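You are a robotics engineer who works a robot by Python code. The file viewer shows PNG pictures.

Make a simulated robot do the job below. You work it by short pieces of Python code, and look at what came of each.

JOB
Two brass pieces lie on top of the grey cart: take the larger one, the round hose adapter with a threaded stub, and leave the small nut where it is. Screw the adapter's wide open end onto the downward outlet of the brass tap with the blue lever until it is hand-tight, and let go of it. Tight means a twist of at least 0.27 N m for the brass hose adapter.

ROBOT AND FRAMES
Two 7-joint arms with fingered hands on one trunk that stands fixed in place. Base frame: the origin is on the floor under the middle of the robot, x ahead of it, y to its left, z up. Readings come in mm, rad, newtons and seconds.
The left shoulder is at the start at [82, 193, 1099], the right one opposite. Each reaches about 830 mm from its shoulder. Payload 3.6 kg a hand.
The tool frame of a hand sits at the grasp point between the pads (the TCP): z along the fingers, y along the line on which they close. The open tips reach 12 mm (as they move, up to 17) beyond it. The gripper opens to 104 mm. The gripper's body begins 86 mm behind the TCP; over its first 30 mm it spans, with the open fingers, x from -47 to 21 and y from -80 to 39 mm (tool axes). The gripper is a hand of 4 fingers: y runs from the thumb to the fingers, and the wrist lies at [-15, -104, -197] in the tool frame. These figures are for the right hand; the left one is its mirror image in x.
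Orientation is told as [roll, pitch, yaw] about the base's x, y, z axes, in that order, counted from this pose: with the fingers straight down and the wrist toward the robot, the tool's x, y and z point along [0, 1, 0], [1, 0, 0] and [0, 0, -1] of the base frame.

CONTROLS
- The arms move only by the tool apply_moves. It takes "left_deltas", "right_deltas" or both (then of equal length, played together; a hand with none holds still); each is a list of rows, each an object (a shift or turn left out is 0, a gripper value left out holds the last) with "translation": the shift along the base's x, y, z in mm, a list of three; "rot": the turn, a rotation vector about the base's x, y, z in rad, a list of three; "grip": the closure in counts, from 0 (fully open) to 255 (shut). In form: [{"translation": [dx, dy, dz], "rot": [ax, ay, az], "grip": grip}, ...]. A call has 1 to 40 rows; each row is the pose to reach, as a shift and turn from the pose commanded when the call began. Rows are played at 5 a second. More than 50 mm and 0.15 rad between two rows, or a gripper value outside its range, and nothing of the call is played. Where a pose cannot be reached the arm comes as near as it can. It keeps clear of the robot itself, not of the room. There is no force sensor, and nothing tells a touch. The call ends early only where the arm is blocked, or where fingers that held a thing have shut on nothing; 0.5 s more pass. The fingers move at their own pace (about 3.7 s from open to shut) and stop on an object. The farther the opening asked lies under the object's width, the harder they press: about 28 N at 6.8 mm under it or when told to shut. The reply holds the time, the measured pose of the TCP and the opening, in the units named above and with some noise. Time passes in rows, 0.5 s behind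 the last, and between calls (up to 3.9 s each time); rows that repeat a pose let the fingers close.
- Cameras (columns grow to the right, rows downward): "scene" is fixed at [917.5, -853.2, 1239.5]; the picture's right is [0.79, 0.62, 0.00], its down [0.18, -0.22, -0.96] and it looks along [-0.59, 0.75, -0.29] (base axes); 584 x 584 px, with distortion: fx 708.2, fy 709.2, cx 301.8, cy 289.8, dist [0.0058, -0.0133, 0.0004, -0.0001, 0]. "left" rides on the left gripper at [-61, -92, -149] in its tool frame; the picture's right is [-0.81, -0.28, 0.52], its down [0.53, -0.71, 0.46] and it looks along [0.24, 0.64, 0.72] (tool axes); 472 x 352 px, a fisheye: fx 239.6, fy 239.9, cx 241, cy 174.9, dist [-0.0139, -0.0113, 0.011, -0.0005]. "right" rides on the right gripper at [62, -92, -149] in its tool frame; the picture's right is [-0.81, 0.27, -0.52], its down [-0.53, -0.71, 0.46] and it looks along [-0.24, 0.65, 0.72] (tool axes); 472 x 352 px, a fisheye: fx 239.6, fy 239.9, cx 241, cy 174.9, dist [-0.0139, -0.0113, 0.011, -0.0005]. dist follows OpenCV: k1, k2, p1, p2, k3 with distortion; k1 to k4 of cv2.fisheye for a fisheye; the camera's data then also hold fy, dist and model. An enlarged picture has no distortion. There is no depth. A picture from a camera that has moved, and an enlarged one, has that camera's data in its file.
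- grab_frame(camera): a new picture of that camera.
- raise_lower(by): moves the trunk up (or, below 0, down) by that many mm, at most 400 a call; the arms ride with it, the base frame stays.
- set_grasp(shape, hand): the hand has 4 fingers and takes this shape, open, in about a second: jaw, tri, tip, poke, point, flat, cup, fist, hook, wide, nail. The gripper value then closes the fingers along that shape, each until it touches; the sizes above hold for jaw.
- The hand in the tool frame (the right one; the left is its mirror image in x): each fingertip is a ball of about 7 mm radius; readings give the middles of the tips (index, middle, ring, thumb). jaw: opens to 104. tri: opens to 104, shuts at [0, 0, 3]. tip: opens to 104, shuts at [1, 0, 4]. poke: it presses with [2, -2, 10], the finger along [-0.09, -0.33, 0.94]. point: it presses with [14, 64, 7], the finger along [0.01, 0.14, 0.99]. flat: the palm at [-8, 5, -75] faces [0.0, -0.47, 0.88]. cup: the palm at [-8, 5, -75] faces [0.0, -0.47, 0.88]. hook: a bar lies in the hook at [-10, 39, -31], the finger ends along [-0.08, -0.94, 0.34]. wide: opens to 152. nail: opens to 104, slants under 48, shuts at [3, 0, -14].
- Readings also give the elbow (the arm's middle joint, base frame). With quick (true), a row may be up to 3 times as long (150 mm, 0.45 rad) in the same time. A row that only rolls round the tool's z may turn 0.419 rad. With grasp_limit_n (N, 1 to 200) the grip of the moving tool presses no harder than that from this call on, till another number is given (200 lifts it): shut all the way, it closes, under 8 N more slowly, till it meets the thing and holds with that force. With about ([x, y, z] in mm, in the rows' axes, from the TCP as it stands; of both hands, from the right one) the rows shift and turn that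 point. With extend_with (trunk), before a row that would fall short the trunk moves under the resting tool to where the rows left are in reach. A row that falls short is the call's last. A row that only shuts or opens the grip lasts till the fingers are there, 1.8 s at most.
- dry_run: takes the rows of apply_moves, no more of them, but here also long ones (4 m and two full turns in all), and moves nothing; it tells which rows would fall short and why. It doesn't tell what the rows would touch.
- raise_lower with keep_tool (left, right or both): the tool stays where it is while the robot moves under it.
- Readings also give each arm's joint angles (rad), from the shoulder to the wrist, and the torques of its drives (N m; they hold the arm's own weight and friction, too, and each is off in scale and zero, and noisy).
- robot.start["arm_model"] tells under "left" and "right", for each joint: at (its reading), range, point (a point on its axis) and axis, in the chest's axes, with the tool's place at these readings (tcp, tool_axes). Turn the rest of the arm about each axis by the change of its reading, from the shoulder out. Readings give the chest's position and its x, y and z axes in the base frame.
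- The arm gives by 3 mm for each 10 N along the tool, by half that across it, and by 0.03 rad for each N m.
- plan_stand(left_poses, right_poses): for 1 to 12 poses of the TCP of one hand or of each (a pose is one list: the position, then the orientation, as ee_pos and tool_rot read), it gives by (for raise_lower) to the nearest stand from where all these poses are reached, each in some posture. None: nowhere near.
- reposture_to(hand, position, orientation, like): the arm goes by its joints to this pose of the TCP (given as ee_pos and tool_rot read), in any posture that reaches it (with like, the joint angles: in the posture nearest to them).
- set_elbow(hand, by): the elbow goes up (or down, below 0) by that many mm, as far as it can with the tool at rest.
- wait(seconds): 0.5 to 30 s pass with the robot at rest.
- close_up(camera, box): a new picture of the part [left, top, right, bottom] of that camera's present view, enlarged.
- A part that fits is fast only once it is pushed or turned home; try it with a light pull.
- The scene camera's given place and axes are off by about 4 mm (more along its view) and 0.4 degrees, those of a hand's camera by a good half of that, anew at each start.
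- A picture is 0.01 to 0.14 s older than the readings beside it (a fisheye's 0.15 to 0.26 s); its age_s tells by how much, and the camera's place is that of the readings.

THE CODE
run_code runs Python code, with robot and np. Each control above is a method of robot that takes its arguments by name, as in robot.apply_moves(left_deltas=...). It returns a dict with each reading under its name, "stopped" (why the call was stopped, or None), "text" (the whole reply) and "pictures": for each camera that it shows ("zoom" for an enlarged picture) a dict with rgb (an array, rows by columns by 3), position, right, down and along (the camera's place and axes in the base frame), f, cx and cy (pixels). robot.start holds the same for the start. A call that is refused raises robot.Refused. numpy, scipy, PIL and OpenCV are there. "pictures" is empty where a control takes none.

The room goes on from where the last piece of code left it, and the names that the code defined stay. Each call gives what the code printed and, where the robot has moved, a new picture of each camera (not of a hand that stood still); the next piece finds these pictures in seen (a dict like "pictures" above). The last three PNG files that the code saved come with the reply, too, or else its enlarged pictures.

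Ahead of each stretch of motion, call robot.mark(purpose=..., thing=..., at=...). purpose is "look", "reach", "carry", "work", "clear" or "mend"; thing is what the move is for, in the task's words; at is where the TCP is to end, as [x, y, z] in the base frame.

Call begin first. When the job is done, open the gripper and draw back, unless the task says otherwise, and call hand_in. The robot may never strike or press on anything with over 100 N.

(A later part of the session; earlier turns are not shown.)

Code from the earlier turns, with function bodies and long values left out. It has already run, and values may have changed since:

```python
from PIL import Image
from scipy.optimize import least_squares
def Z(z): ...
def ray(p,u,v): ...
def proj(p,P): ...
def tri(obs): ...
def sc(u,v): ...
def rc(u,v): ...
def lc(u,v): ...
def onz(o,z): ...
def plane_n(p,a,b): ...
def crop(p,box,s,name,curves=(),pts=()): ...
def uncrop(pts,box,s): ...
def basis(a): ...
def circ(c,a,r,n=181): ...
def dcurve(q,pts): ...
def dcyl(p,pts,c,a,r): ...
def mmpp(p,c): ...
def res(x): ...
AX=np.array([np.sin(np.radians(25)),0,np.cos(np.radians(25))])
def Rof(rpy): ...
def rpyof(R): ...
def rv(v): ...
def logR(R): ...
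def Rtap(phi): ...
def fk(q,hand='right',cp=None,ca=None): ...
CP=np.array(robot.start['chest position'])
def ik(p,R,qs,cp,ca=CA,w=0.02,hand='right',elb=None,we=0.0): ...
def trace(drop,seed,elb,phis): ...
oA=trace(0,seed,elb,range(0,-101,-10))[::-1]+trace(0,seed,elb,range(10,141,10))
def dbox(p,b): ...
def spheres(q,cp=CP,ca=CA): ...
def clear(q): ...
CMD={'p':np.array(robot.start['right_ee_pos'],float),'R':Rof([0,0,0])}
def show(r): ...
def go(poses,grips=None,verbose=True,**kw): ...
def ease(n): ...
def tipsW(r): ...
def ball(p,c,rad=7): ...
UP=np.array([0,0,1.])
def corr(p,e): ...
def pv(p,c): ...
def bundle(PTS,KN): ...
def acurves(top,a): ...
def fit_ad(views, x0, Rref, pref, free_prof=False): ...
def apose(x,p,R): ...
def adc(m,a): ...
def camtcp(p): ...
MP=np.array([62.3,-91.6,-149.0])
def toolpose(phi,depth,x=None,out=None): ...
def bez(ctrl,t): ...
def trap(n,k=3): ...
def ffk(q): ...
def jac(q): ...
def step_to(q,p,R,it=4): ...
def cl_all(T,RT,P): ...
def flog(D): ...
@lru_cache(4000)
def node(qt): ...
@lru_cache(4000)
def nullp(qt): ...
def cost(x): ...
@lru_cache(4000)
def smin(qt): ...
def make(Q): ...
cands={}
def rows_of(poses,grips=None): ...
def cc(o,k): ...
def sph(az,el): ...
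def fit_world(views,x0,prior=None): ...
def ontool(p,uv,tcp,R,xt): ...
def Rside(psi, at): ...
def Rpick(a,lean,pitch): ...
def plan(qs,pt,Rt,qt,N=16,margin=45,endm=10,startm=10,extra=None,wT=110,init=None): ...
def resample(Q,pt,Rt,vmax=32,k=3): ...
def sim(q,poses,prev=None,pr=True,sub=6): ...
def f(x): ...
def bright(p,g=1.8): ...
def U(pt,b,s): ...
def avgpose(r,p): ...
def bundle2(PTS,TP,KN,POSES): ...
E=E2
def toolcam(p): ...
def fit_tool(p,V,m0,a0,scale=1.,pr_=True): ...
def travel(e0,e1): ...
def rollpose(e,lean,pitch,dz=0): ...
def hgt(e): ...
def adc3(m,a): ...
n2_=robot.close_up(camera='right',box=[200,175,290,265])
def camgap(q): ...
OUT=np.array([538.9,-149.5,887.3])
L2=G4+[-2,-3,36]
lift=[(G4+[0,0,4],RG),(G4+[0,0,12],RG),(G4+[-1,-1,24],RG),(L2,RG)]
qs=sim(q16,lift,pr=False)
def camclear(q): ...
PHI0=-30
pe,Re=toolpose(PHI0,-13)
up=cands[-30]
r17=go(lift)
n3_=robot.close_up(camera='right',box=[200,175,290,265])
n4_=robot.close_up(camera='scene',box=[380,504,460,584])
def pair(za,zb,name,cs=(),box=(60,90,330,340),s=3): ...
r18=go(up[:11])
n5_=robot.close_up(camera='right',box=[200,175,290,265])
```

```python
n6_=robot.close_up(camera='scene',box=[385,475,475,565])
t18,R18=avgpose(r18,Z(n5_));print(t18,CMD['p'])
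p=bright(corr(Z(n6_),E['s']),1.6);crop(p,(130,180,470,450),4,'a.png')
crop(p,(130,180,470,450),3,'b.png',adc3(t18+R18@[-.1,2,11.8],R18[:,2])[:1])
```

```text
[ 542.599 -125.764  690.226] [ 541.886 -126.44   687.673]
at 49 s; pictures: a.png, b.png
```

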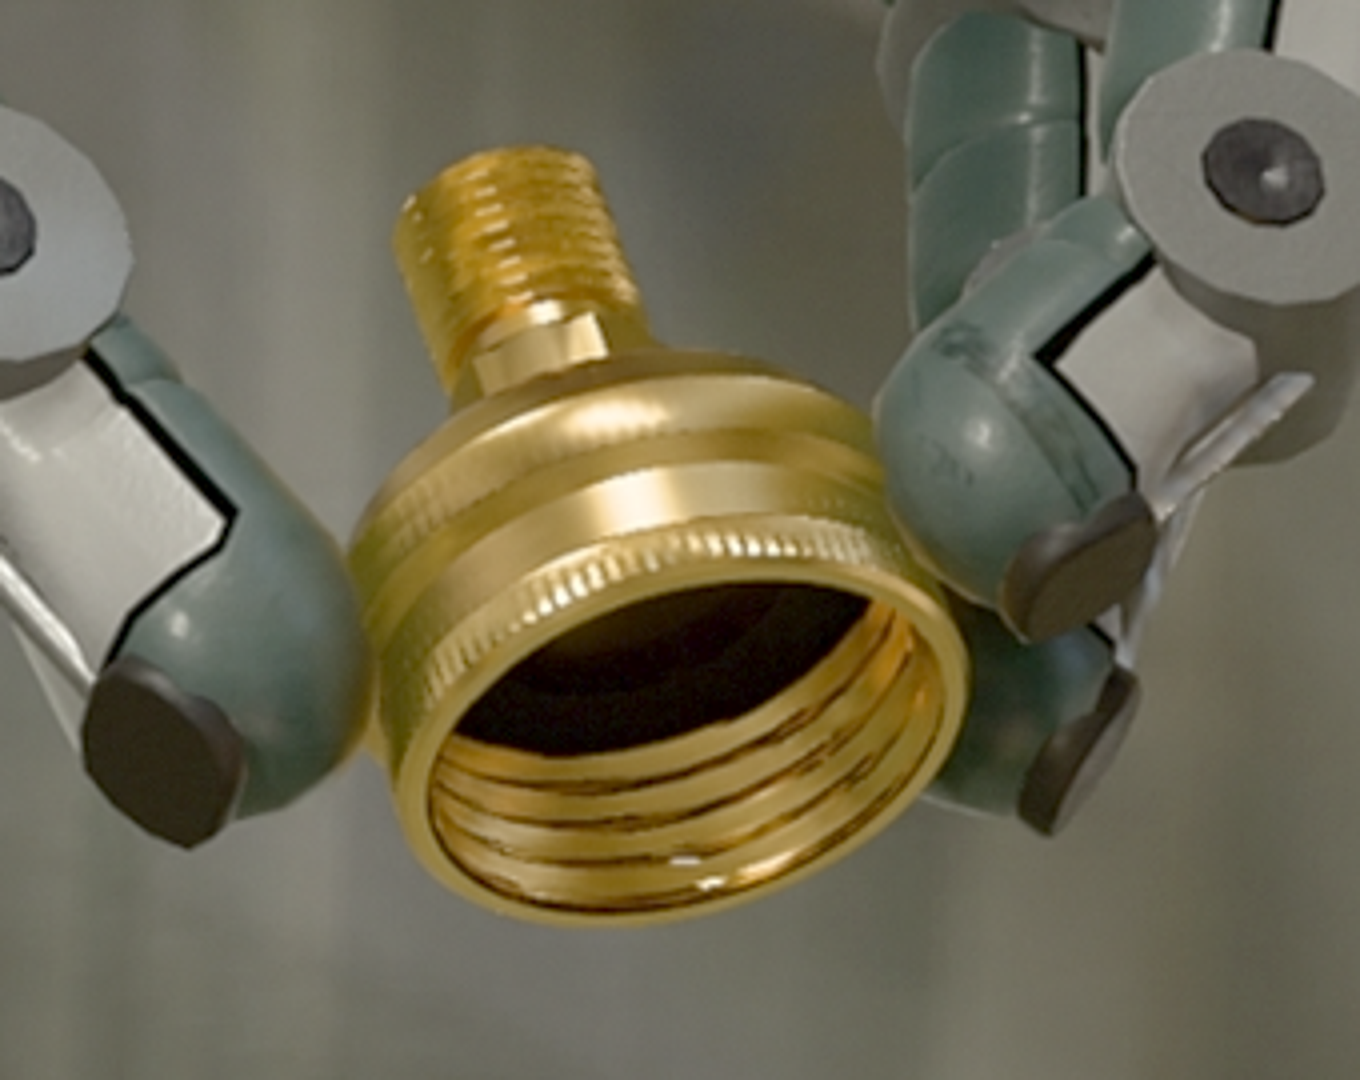

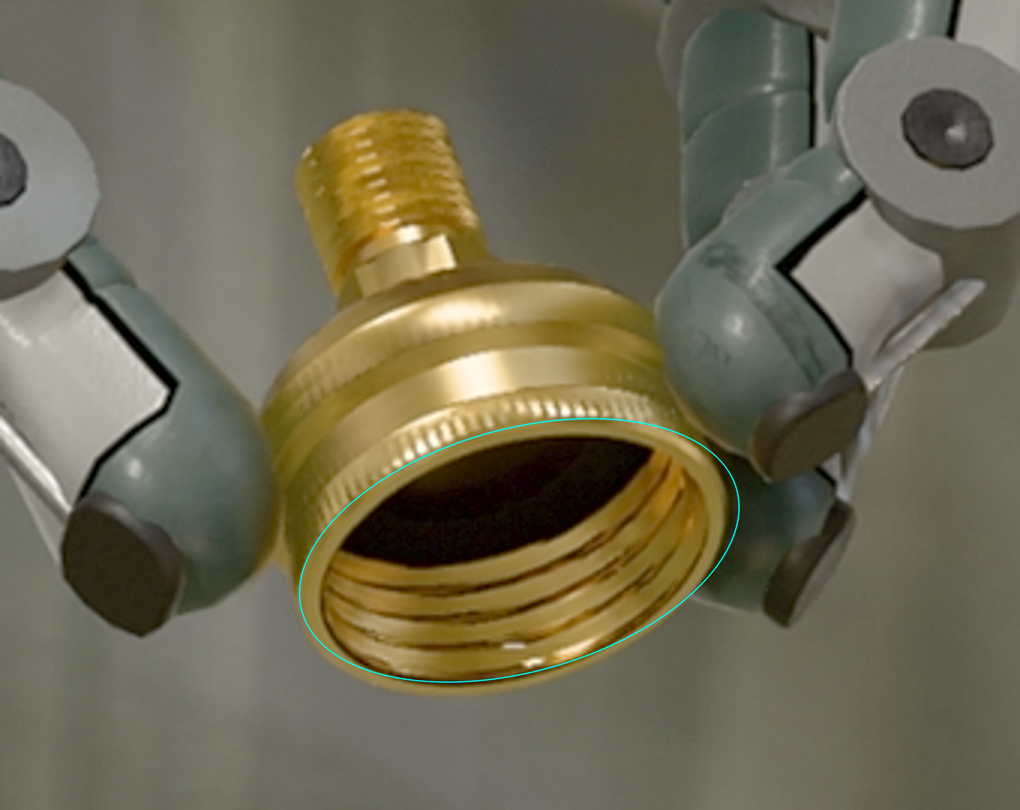

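```python
r19=go(up[11:])
def look():
    return (robot.close_up(camera='right',box=[185,175,285,275]),robot.close_up(camera='scene',box=[370,355,460,445]),robot.close_up(camera='left',box=[360,180,424,244]))
o1=look();n7_=robot.close_up(camera='right',box=[200,175,290,265])
pair(n5_,n7_,'a.png',adc3([-.1,2.0,11.6],UP))
crop(bright(Z(o1[1]),1.4),(130,80,480,460),3,'b.png');crop(bright(Z(o1[2]),1.4),(90,110,290,310),5,'c.png')
t19,R19=avgpose(r19,Z(o1[0]));print(t19,CMD['p'],logR(R19@CMD['R'].T))
```

```text
t 53.0 stopped None
  right_ee_pos [527.0, -148.3, 867.0]
  right_tool_rot [2.911, 0.373, -0.562]
  right_opening 26.6
  right_fingertips [[8.0, 19.4, 4.5], [-8.9, 20.6, 2.8], [-24.8, -3.9, -65.4], [0.7, -18.7, 2.2]]
  right_joint angles [0.785, 0.325, -0.874, 1.463, -1.822, -1.309, -1.408]
  right_joint torques [7.15, 0.72, 2.75, 6.51, -1.21, -0.57, -0.02]
  right_elbow [163.6, -272.2, 805.0]
  chest position [65.2, -0.8, 1109.8]
[ 527.218 -147.417  866.978] [ 526.87  -148.86   865.546] [-0.001 -0.002  0.005]
at 53 s; pictures: scene, right, a.png, b.png, c.png
```

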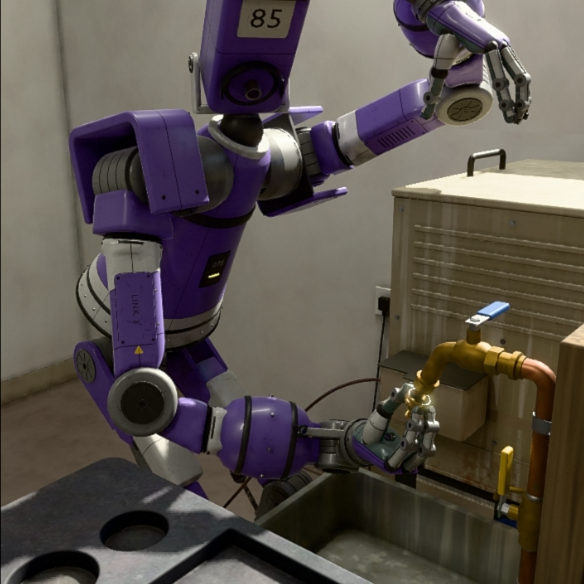

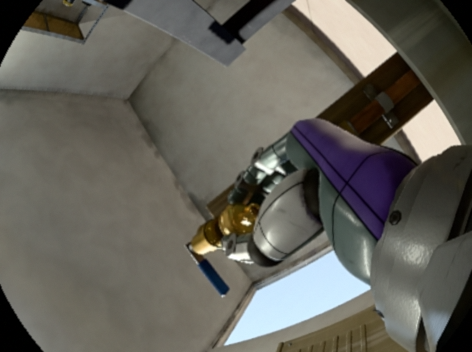

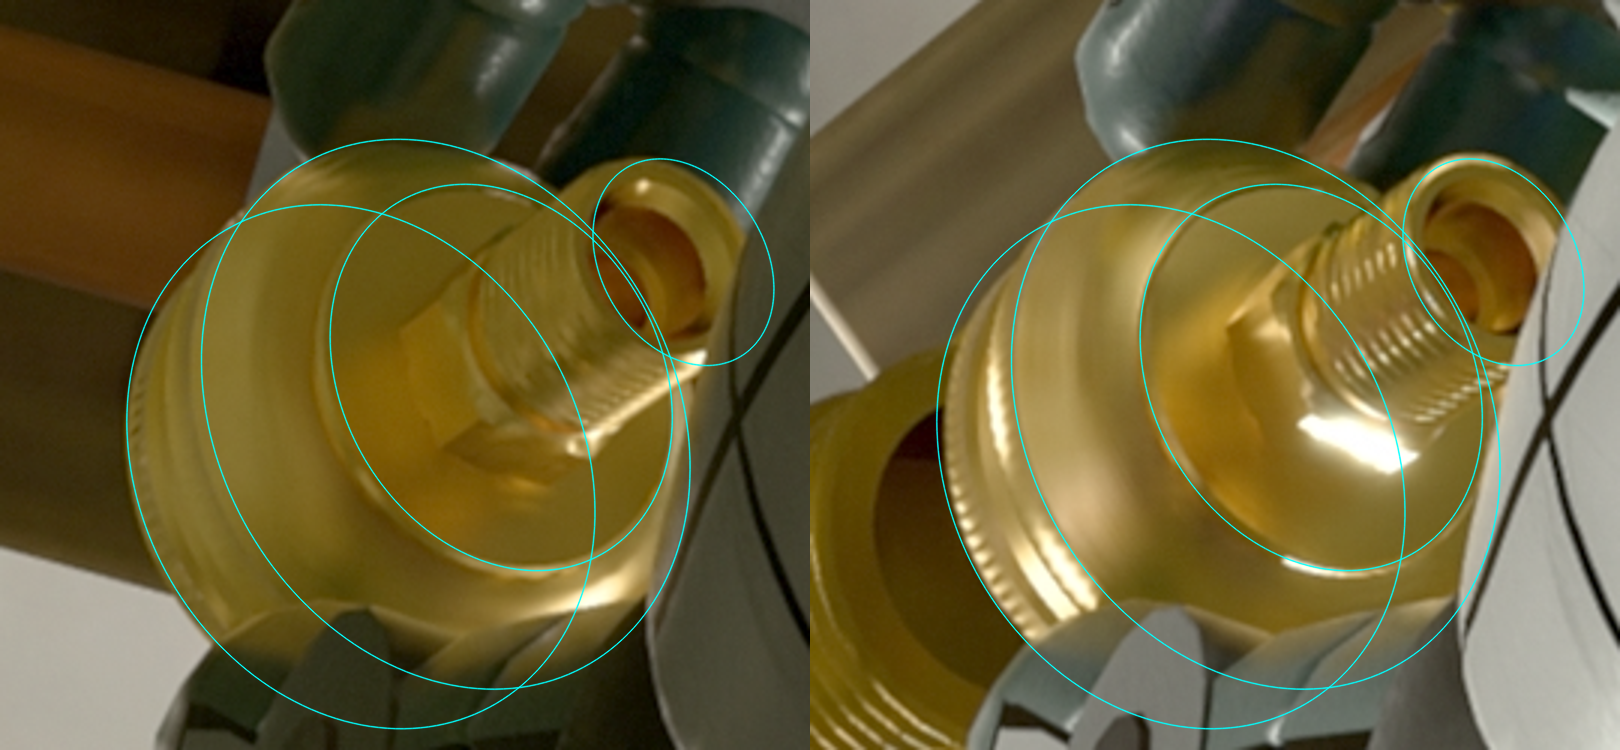

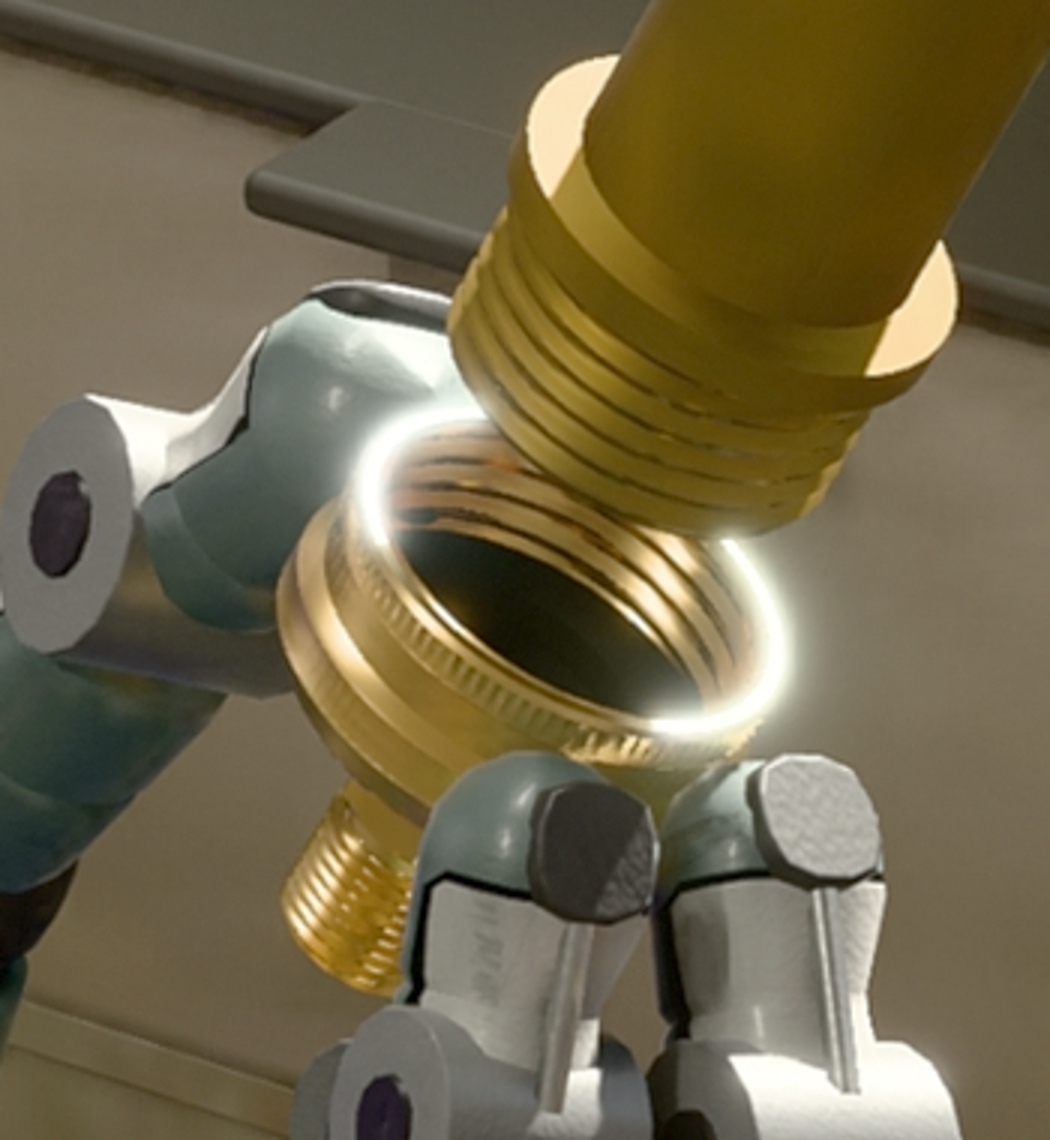

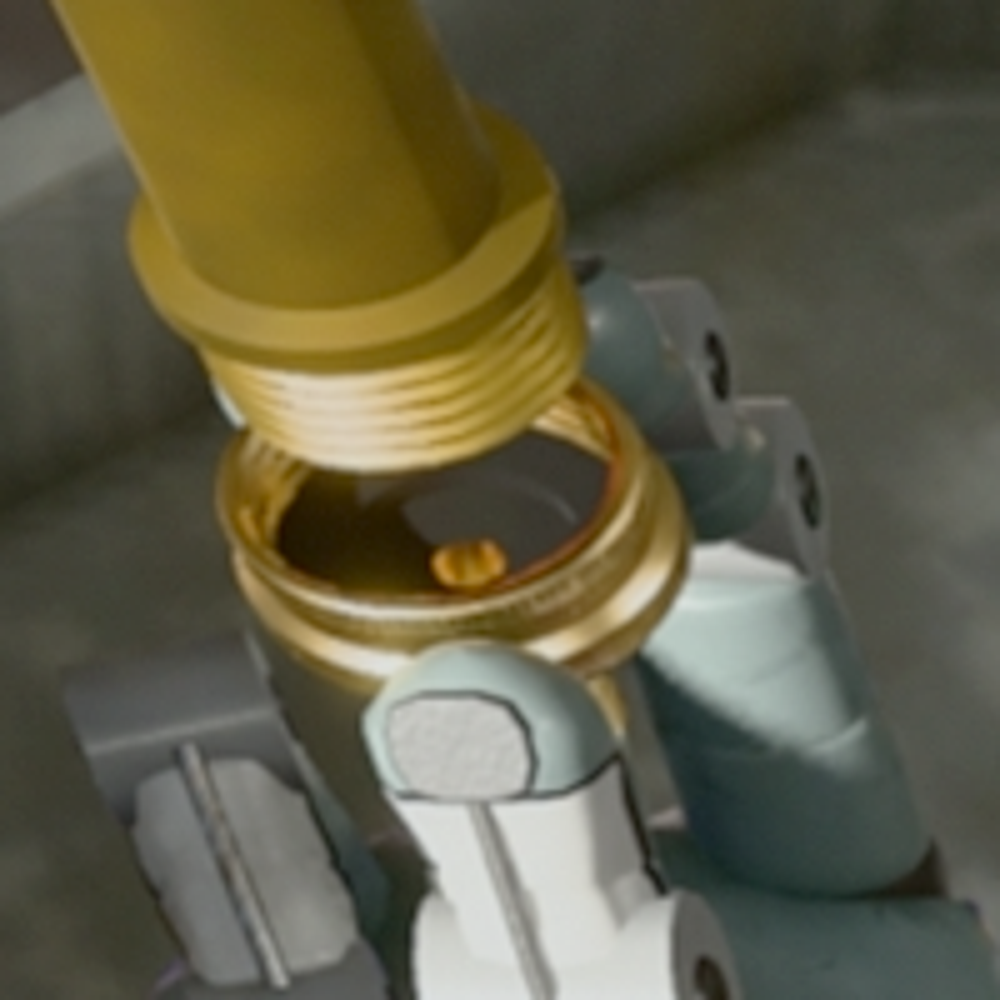

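```python
TB=np.stack(basis(AX),1)
def fit_out(p,fl,en):
    def f(x):
        c=OUT+x;k=mmpp(p,c)
        return np.r_[k*dcurve(proj(p,circ(c+AX*15.6,AX,14.1)),fl)/.15,k*dcurve(proj(p,circ(c,AX,12.5)),en)/.15 if len(en) else [],x/.7*0+(x@((c-p['position'])/np.linalg.norm(c-p['position'])))/.2]
    s=least_squares(f,np.zeros(3));print('outlet seen at',s.x,np.std(s.fun));q=dict(p);q['position']=p['position']-s.x;return q
bs=(130,80);bl=(90,110)
ps=fit_out(corr(Z(o1[1]),E['s']),uncrop([(617,56),(570,66),(535,100),(526,135),(549,200),(866,377),(915,365),(950,330),(958,295),(941,241)],bs,3),uncrop([(448,335),(465,390),(520,452),(600,505),(700,537),(770,530)],bs,3))
pl_=fit_out(corr(Z(o1[2]),E['l']),uncrop([(143,192),(129,240),(155,300),(230,340),(320,347),(430,320),(515,255),(553,190),(525,132),(475,101)],bl,5),uncrop([(235,405),(280,450),(375,472),(480,452),(560,395),(586,330)],bl,5))
OB=[(ps,0,14.6,uncrop([(480,409),(420,415),(377,441),(360,485),(376,555),(430,625),(510,685),(590,722),(680,733),(754,716),(784,660),(773,596),(733,541)],bs,3)),
 (ps,-.2,12.85,uncrop([(392,540),(440,605),(510,660),(590,702),(660,718)],bs,3)),(ps,31.2,5.3,uncrop([(283,905),(305,950),(350,985),(395,995)],bs,3)),
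 (pl_,-.2,12.85,uncrop([(245,440),(233,490),(255,545),(320,588),(400,600),(490,590),(570,545),(612,470),(605,420),(578,388)],bl,5)),(pl_,0,14.53,uncrop([(243,428),(217,490),(230,540),(585,375),(625,410)],bl,5))]
def fit_rel(OB,x0):
    def g(x): a=TB@[x[3],x[4],1];return OUT+TB@x[:3],a/np.linalg.norm(a)
    def f(x):
        m,a=g(x);return np.concatenate([dcurve(proj(p,circ(m-a*h,a,r_)),v)*mmpp(p,m)/.15 for p,h,r_,v in OB])
    s=least_squares(f,x0);print('mouth rel (far,left,along)',s.x[:3],'tilt deg',np.degrees(s.x[3:]),np.std(s.fun),np.sqrt(np.diag(np.linalg.inv(s.jac.T@s.jac))));return g(s.x)
print(TB.T)
mW,aW=fit_rel(OB,[0,0,-12,0,0]);print('in cmd tool',CMD['R'].T@(mW-CMD['p']),CMD['R'].T@aW,'in measured tool',R19.T@(mW-t19))
crop(bright(ps,1.4),(130,80,480,460),2,'a.png',adc3(mW,aW)+[circ(OUT,AX,12.5)]);crop(bright(pl_,1.4),(90,110,290,310),4,'b.png',adc3(mW,aW)+[circ(OUT,AX,12.5)])
p=bright(toolcam(Z(o1[0])),1.4);mt_=np.array([-.2,2.0,11.2])
crop(p,(0,100,400,472),3,'c.png',[circ(mt_+R19.T@(OUT-mW),R19.T@AX,r_) for r_ in (12.5,9)]+[circ(mt_+R19.T@(OUT+AX*12.6-mW),R19.T@AX,14.1)]+adc3(mt_,UP)[:1])
```

```text
outlet seen at [-0.43   0.023  0.47 ] 0.9811752945126581
outlet seen at [0.444 0.146 0.063] 2.2878832471551616
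[[ 0.906  0.    -0.423]
 [-0.     1.     0.   ]
 [ 0.423  0.     0.906]]
mouth rel (far,left,along) [  0.928   2.218 -14.884] tilt deg [-0.56   2.129] 2.140125267936534 [0.046 0.044 0.047 0.004 0.004]
in cmd tool [-2.685  1.495  9.916] [-0.027 -0.027  0.999] in measured tool [-1.559  2.503  8.465]
at 53 s; pictures: a.png, b.png, c.png
```

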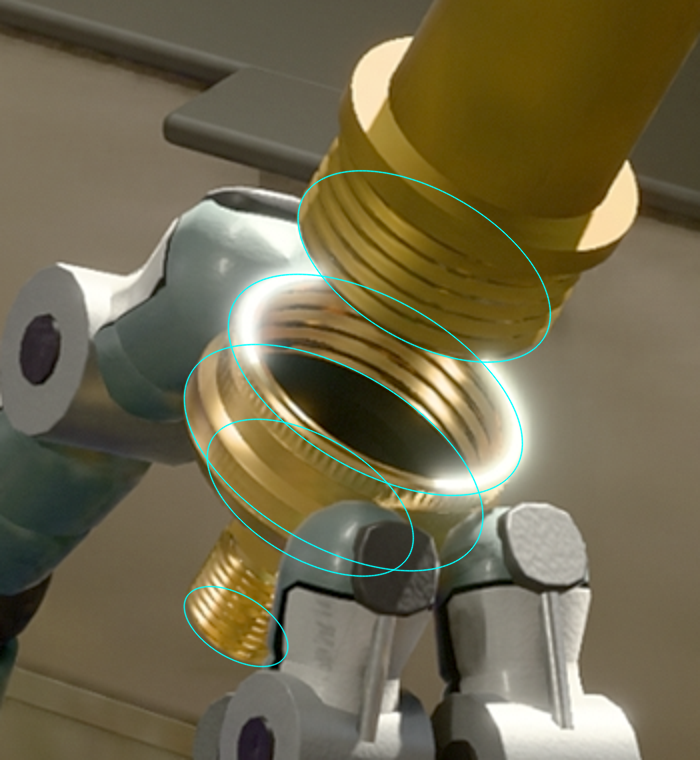

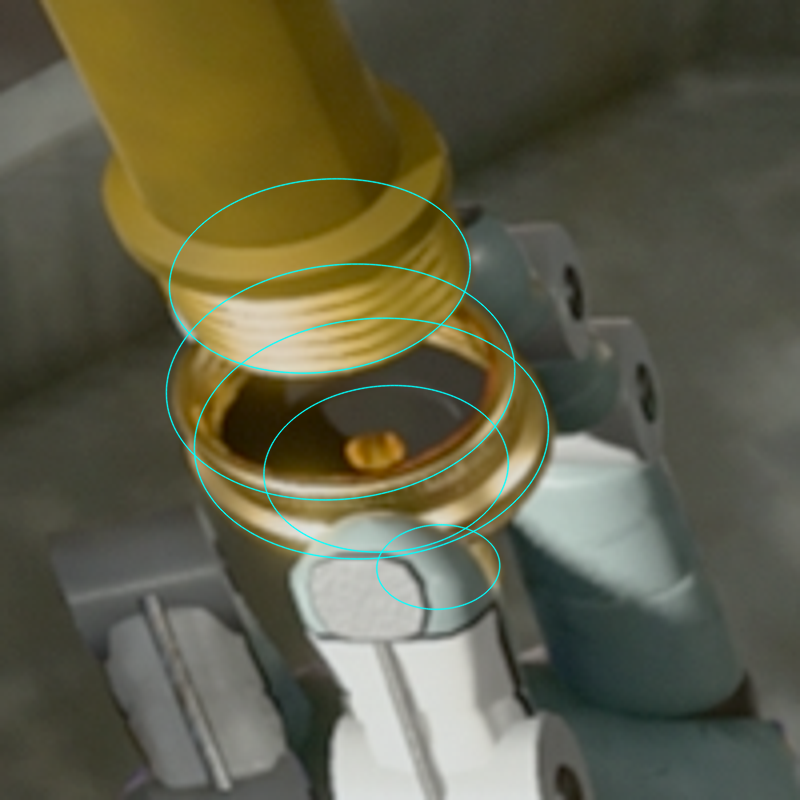

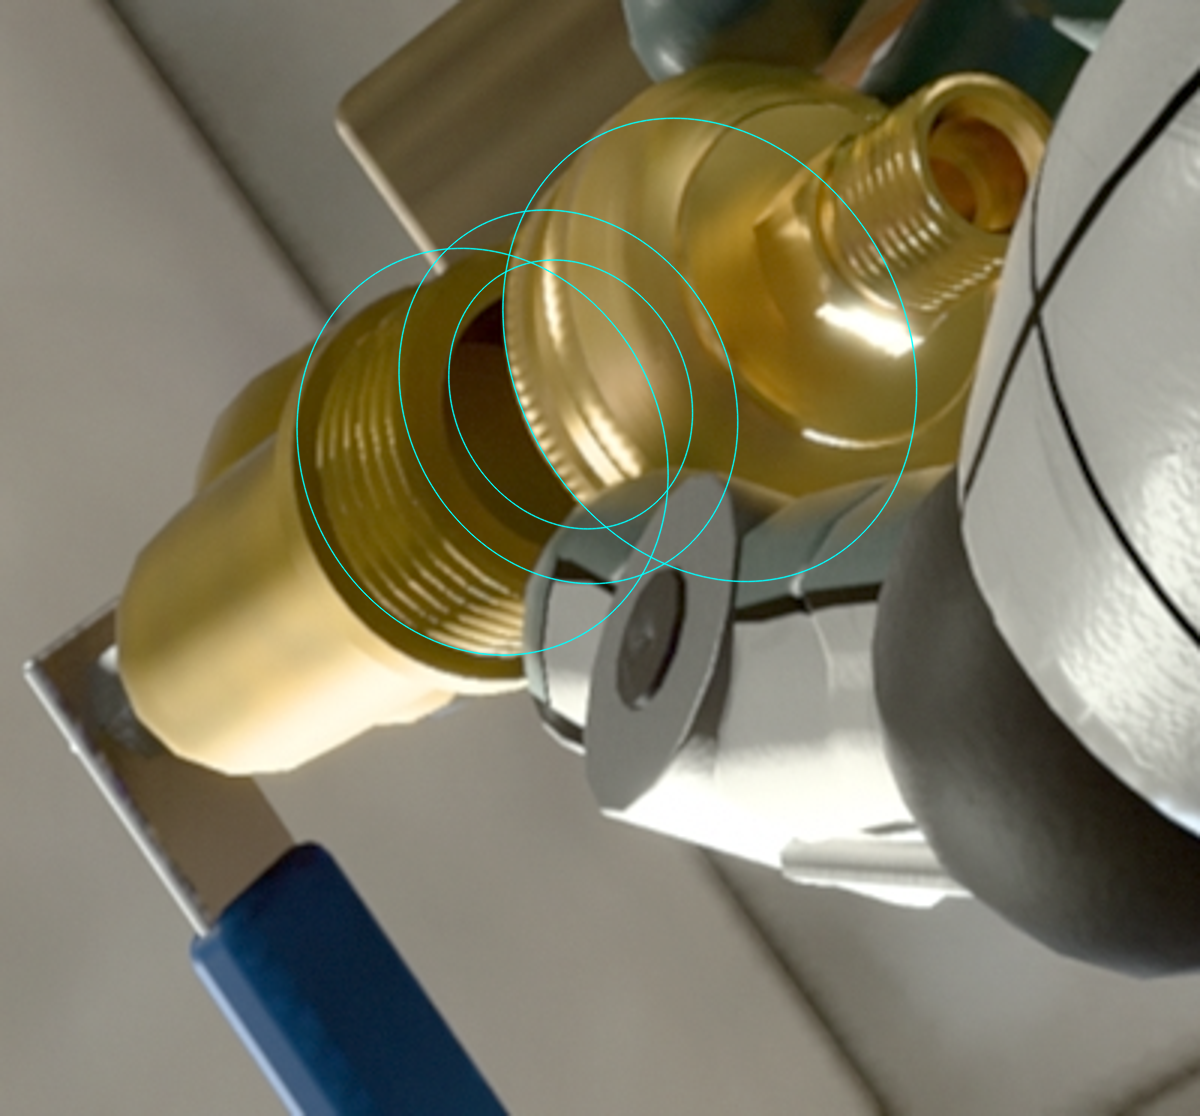

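```python
def worldcam(p,t,R):
    q=toolcam(p);q['position']=t+R@q['position']
    for k in ('right','down','along'): q[k]=R@q[k]
    return q
def shift(p,d): q=dict(p);q['position']=p['position']+d;return q
rA=worldcam(Z(o1[0]),t19,R19);rB=worldcam(Z(n7_),t19,R19);br=(0,100)
def uB(pts): return uncrop([(x-810,y) for x,y in pts],(60,90),3)
OBS=[(0,ps,'T','ft',uncrop([(617,56),(570,66),(535,100),(526,135),(549,200),(866,377),(915,365),(950,330),(958,295),(941,241)],bs,3)),(0,ps,'T','en',uncrop([(448,335),(465,390),(520,452),(600,505),(700,537),(770,530)],bs,3)),
 (0,ps,'T','fb',uncrop([(508,200),(535,270),(600,335),(690,385),(780,410),(870,410)],bs,3)),
 (1,pl_,'T','ft',uncrop([(143,192),(129,240),(155,300),(230,340),(320,347),(430,320),(515,255),(553,190),(525,132),(475,101)],bl,5)),(1,pl_,'T','en',uncrop([(235,405),(280,450),(375,472),(480,452),(560,395),(586,330)],bl,5)),
 (1,pl_,'T','fb',uncrop([(200,345),(260,370),(340,374),(440,345),(520,288)],bl,5)),
 (2,rA,'T','bore',uncrop([(500,300),(465,328),(446,375),(450,440),(485,505),(540,540)],br,3)),(2,rA,'T','fb',uncrop([(330,335),(300,395),(291,460),(310,550),(370,630),(440,672),(500,679)],br,3)),(2,rA,'T','ft',uncrop([(445,690),(490,694),(525,688)],br,3)),
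 (0,ps,'A','out',OB[0][3]),(0,ps,'A','in',OB[1][3]),(0,ps,'A','stub',OB[2][3]),(1,pl_,'A','in',OB[3][3]),(1,pl_,'A','out',OB[4][3]),
 (0,ps,'A','sh',uncrop([(278,600),(288,670),(330,745),(400,810)],bs,3)),(1,pl_,'A','sh',uncrop([(690,540),(675,605),(630,655),(240,590),(290,655),(360,692)],bl,5)),
 (2,rB,'A','stub',uB([(1470,152),(1430,162),(1400,200),(1520,163),(1562,210)])),(2,rB,'A','disc',uB([(1140,330),(1155,245),(1210,198),(1270,188),(1165,450),(1220,520),(1285,562),(1350,572),(1420,555),(1470,505)])),(2,rB,'A','kn',uB([(1000,268),(960,335),(942,420),(950,510),(985,590),(1025,640)]))]
RG0={'ft':(15.6,14.1),'fb':(12.6,14.1),'en':(0,12.5),'bore':(0,9),'out':(0,14.5),'in':(-.2,12.85),'stub':(31.3,5.3),'sh':(11,14.8),'disc':(14.8,10.45),'kn':(.4,14.75)};rk=list(RG0)
def g(x): a=TB@[x[3],x[4],1];return OUT+TB@x[:3],a/np.linalg.norm(a)
def f(x):
    m,a=g(x);r=[]
    for ci,p,body,k,v in OBS:
        p=shift(p,x[5+3*ci:8+3*ci]);h,r_=np.array(RG0[k])+x[14+2*rk.index(k):][:2]
        c=circ(OUT+AX*h,AX,r_,91) if body=='T' else circ(m-a*h,a,r_,91)
        r.append(dcurve(proj(p,c),v)*mmpp(p,m)/.15)
    return np.r_[np.concatenate(r),x[5:14]/1.5,x[14:]/np.tile([.35,.2],len(rk))]
s=least_squares(f,np.r_[.9,2,-14.8,0,0,np.zeros(9+2*len(rk))]);x=s.x;sd=np.sqrt(np.diag(np.linalg.inv(s.jac.T@s.jac)))
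print('rel',x[:3],np.degrees(x[3:5]),'sd',sd[:5],'cams',x[5:14],np.std(s.fun));RG1={k:tuple(np.array(RG0[k])+x[14+2*i:16+2*i]) for i,k in enumerate(rk)};print({k:np.round(v,2) for k,v in RG1.items()})
mW,aW=g(x);XR=x.copy();print('in cmd tool',CMD['R'].T@(mW-CMD['p']),CMD['R'].T@aW,'true tool',R19.T@(mW-t19-x[11:14]))
```

```text
rel [  1.101   2.05  -14.779] [-0.813  2.214] sd [0.059 0.05  0.25  0.004 0.004] cams [ 0.561 -1.104  0.773  0.241 -0.137 -0.282  6.018  0.292 -0.352] 1.827211826850709
{'ft': array([15.77, 13.96]), 'fb': array([12.18, 13.65]), 'en': array([ 0.01, 12.34]), 'bore': array([0.08, 8.5 ]), 'out': array([-0.19, 14.31]), 'in': array([-0.26, 12.93]), 'stub': array([30.92,  5.28]), 'sh': array([10.84, 15.22]), 'disc': array([14.82, 10.29]), 'kn': array([ 1.18, 14.46])}
in cmd tool [-2.626  1.728 10.021] [-0.026 -0.032  0.999] true tool [ 1.534 -1.99   6.356]
at 53 s; pictures: none, as the robot has not moved
```

```python
xa=np.array([-.2,2.0,11.2,-.02,-.015])
OUTC=CMD['p']+CMD['R']@xa[:3]-TB@np.array([1.0,2.05,-14.8]);print('outlet in command space',OUTC)
def tp(phi,d,off=(0,0)): return toolpose(phi,d,out=OUTC+TB[:,:2]@np.array(off))
r20=go([tp(PHI0,-11,(.5,1)),tp(PHI0,-6),tp(PHI0,-3),tp(PHI0,-2)])
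o2=look();t20,R20=avgpose(r20,Z(o2[0]));print(TB.T@(t20-CMD['p']),TB.T@(t19-pe))
def rings_T(): return [circ(OUT+AX*RG1[k][0],AX,RG1[k][1]) for k in ('ft',)]
def rings_A(m,a,ks=('out','sh','stub')): return [circ(m-a*RG1[k][0],a,RG1[k][1]) for k in ks]
def views(o,d,ks=('out','sh','stub')):
    p=dict(shift(ps,XR[5:8]));p['rgb']=Z(o[1])['rgb'];crop(bright(p,1.4),(170,80,480,420),3,'a.png',rings_T()+rings_A(OUT+AX*d,AX,ks))
    p=dict(shift(pl_,XR[8:11]));p['rgb']=Z(o[2])['rgb'];crop(bright(p,1.4),(95,110,265,280),6,'b.png',rings_T()+rings_A(OUT+AX*d,AX,ks))
    crop(bright(Z(o[0]),1.4),(20,80,400,420),3,'c.png')
views(o2,-2)
```

```text
outlet in command space [ 538.612 -151.737  888.758]
t 54.0 stopped None
  right_ee_pos [532.4, -150.4, 878.2]
  right_tool_rot [2.935, 0.387, -0.567]
  right_opening 26.5
  right_fingertips [[8.0, 19.4, 4.5], [-8.9, 20.6, 2.8], [-24.8, -3.9, -65.4], [0.7, -18.7, 2.2]]
  right_joint angles [0.789, 0.318, -0.852, 1.501, -1.792, -1.293, -1.442]
  right_joint torques [7.44, 0.91, 2.87, 7.15, -1.12, -0.37, -0.06]
  right_elbow [164.3, -267.1, 808.4]
  chest position [65.2, -0.7, 1109.8]
[0.674 0.421 0.914] [-0.291  1.443  1.445]
at 54 s; pictures: scene, right, a.png, b.png, c.png
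```

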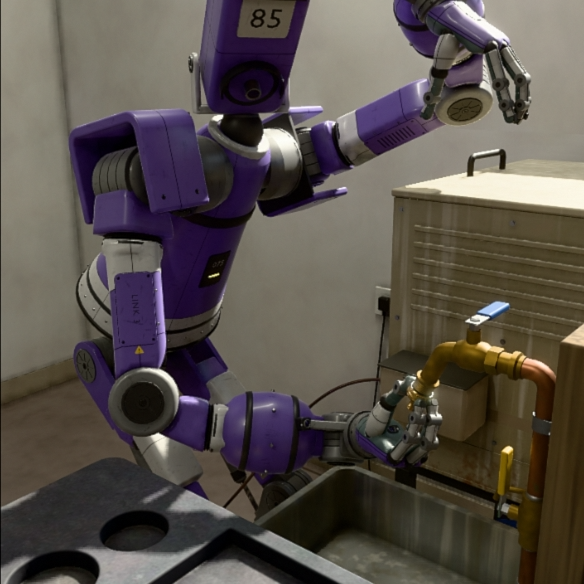

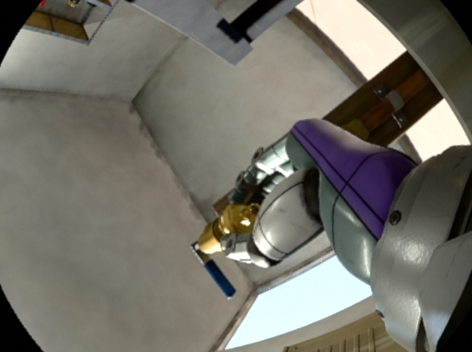

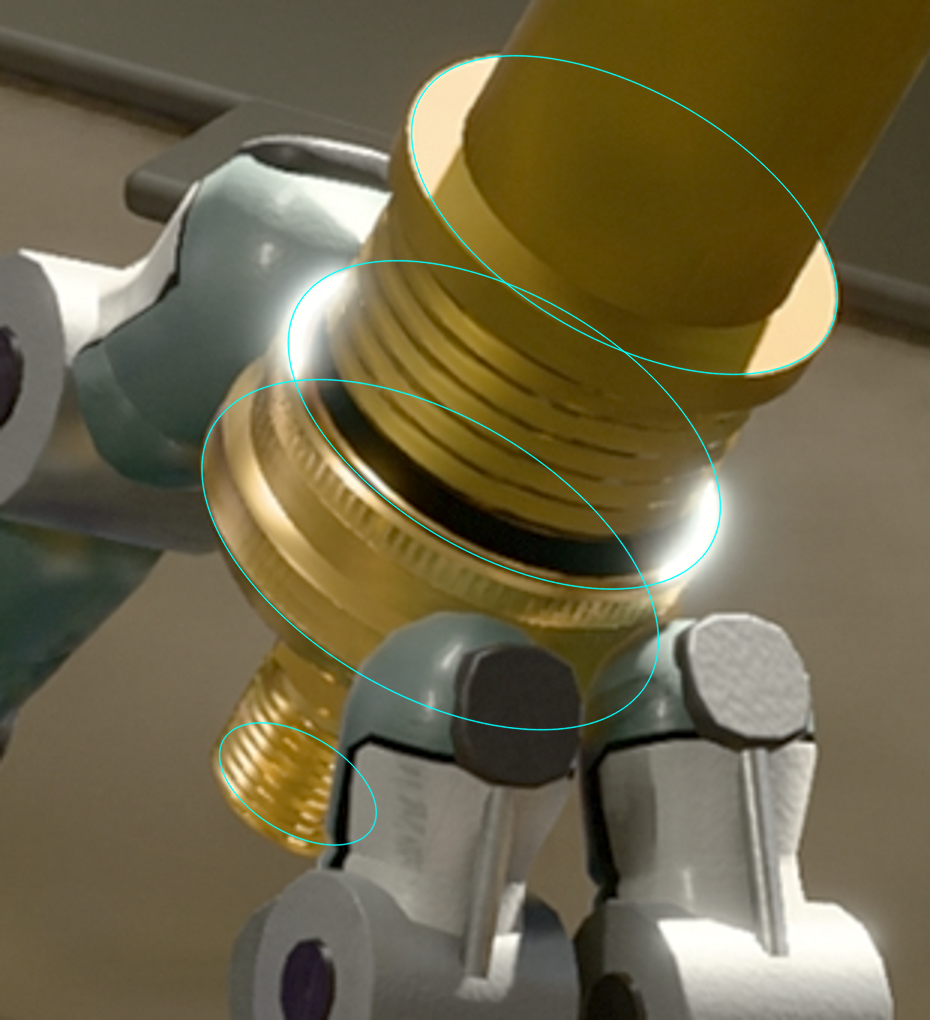

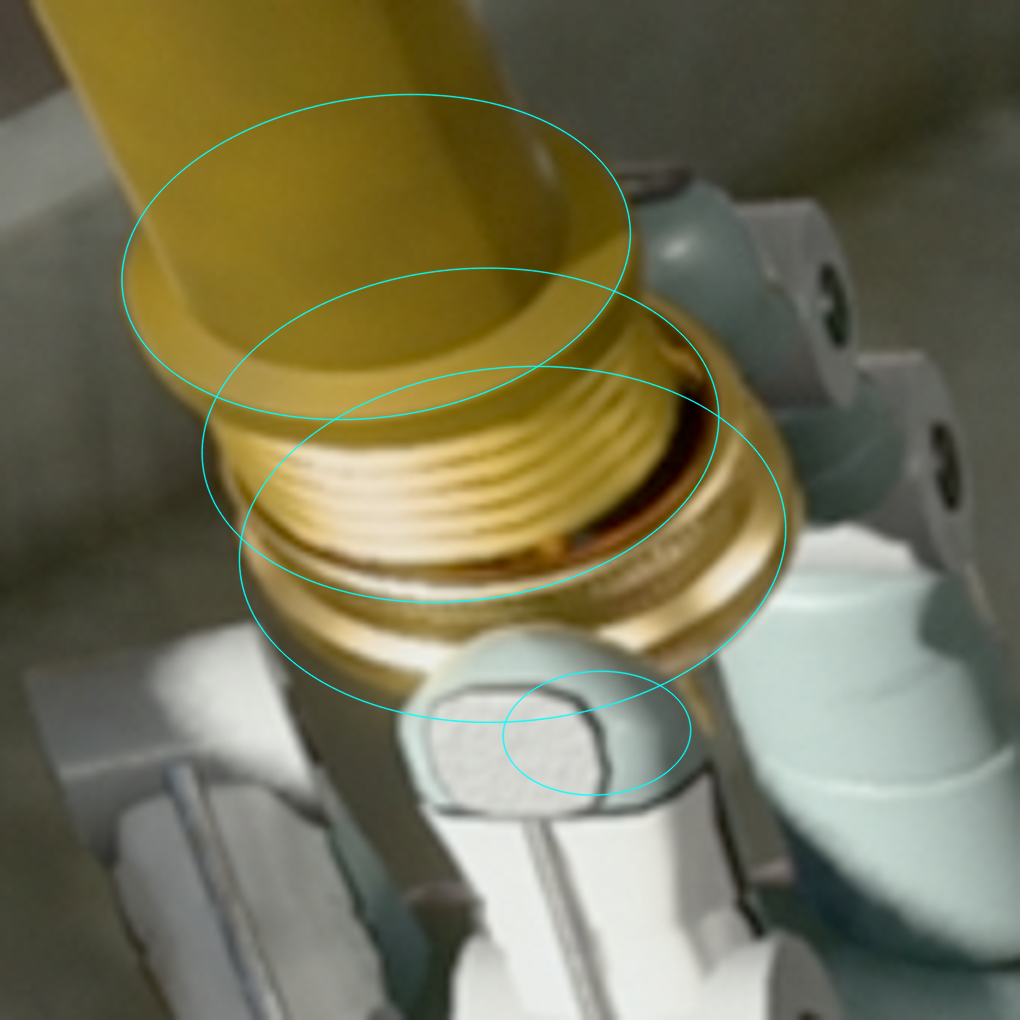

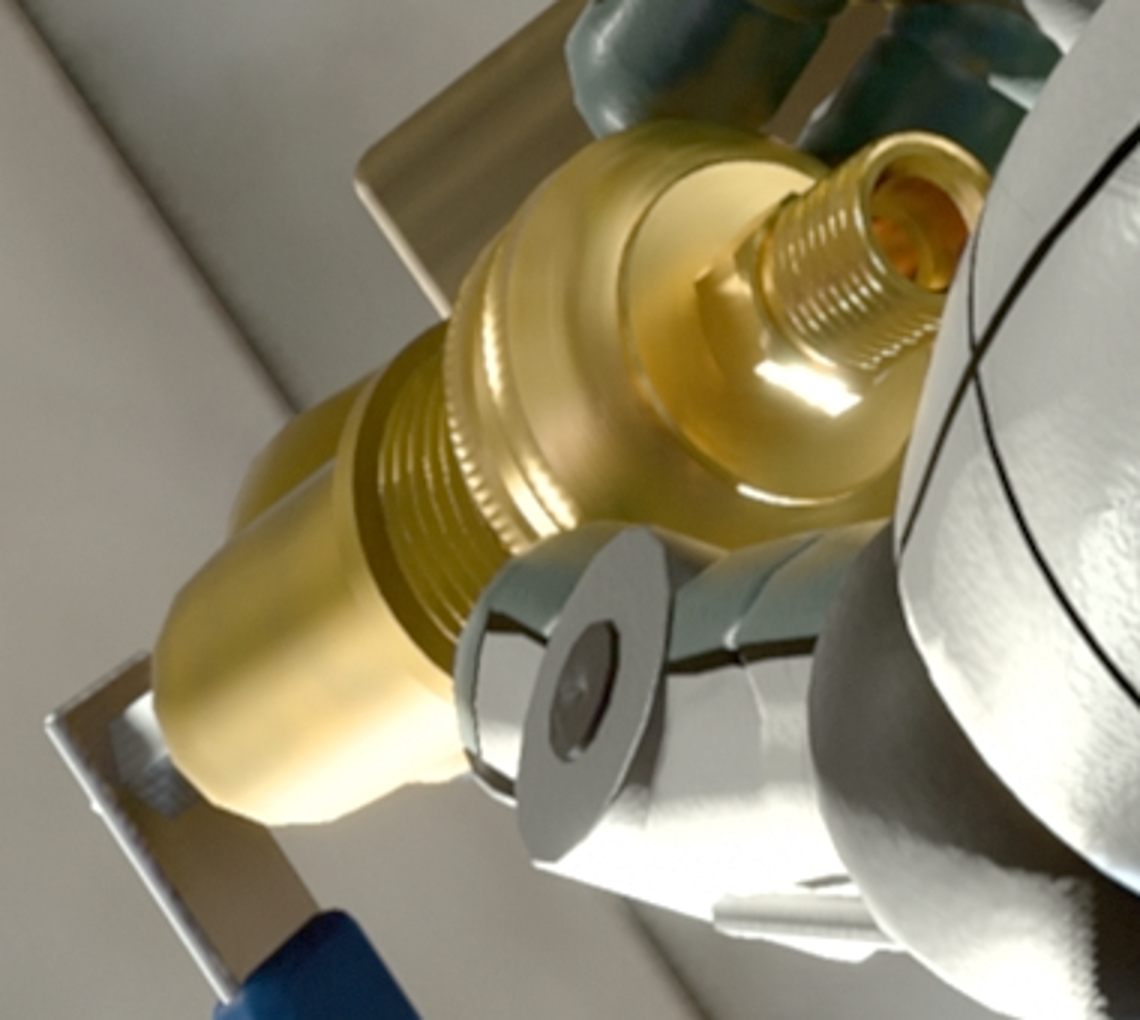

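```python
OUTC=OUTC+TB@np.array([-.6,.9,0])
robot.mark(purpose='work',thing='brass hose adapter',at=[float(v) for v in tp(PHI0,3)[0]])
r21=go([tp(PHI0,-1.5),tp(PHI0,0),tp(PHI0,1.5),tp(PHI0,3)])
o3=look();t21,R21=avgpose(r21,Z(o3[0]));print(TB.T@(t21-CMD['p']))
views(o3,3)
```

```text
t 55.1 stopped None
  right_ee_pos [532.5, -149.4, 882.1]
  right_tool_rot [2.933, 0.389, -0.567]
  right_opening 26.6
  right_fingertips [[8.0, 19.4, 4.5], [-8.9, 20.6, 2.8], [-24.8, -3.9, -65.4], [-0.8, -19.2, 2.8]]
  right_joint angles [0.791, 0.318, -0.85, 1.513, -1.787, -1.286, -1.456]
  right_joint torques [8.1, 0.26, 3.48, 7.53, -1.1, -0.35, -0.08]
  right_elbow [167.7, -266.7, 804.8]
  chest position [65.3, -0.8, 1109.8]
[0.178 1.285 0.088]
at 55 s; pictures: scene, right, a.png, b.png, c.png
```

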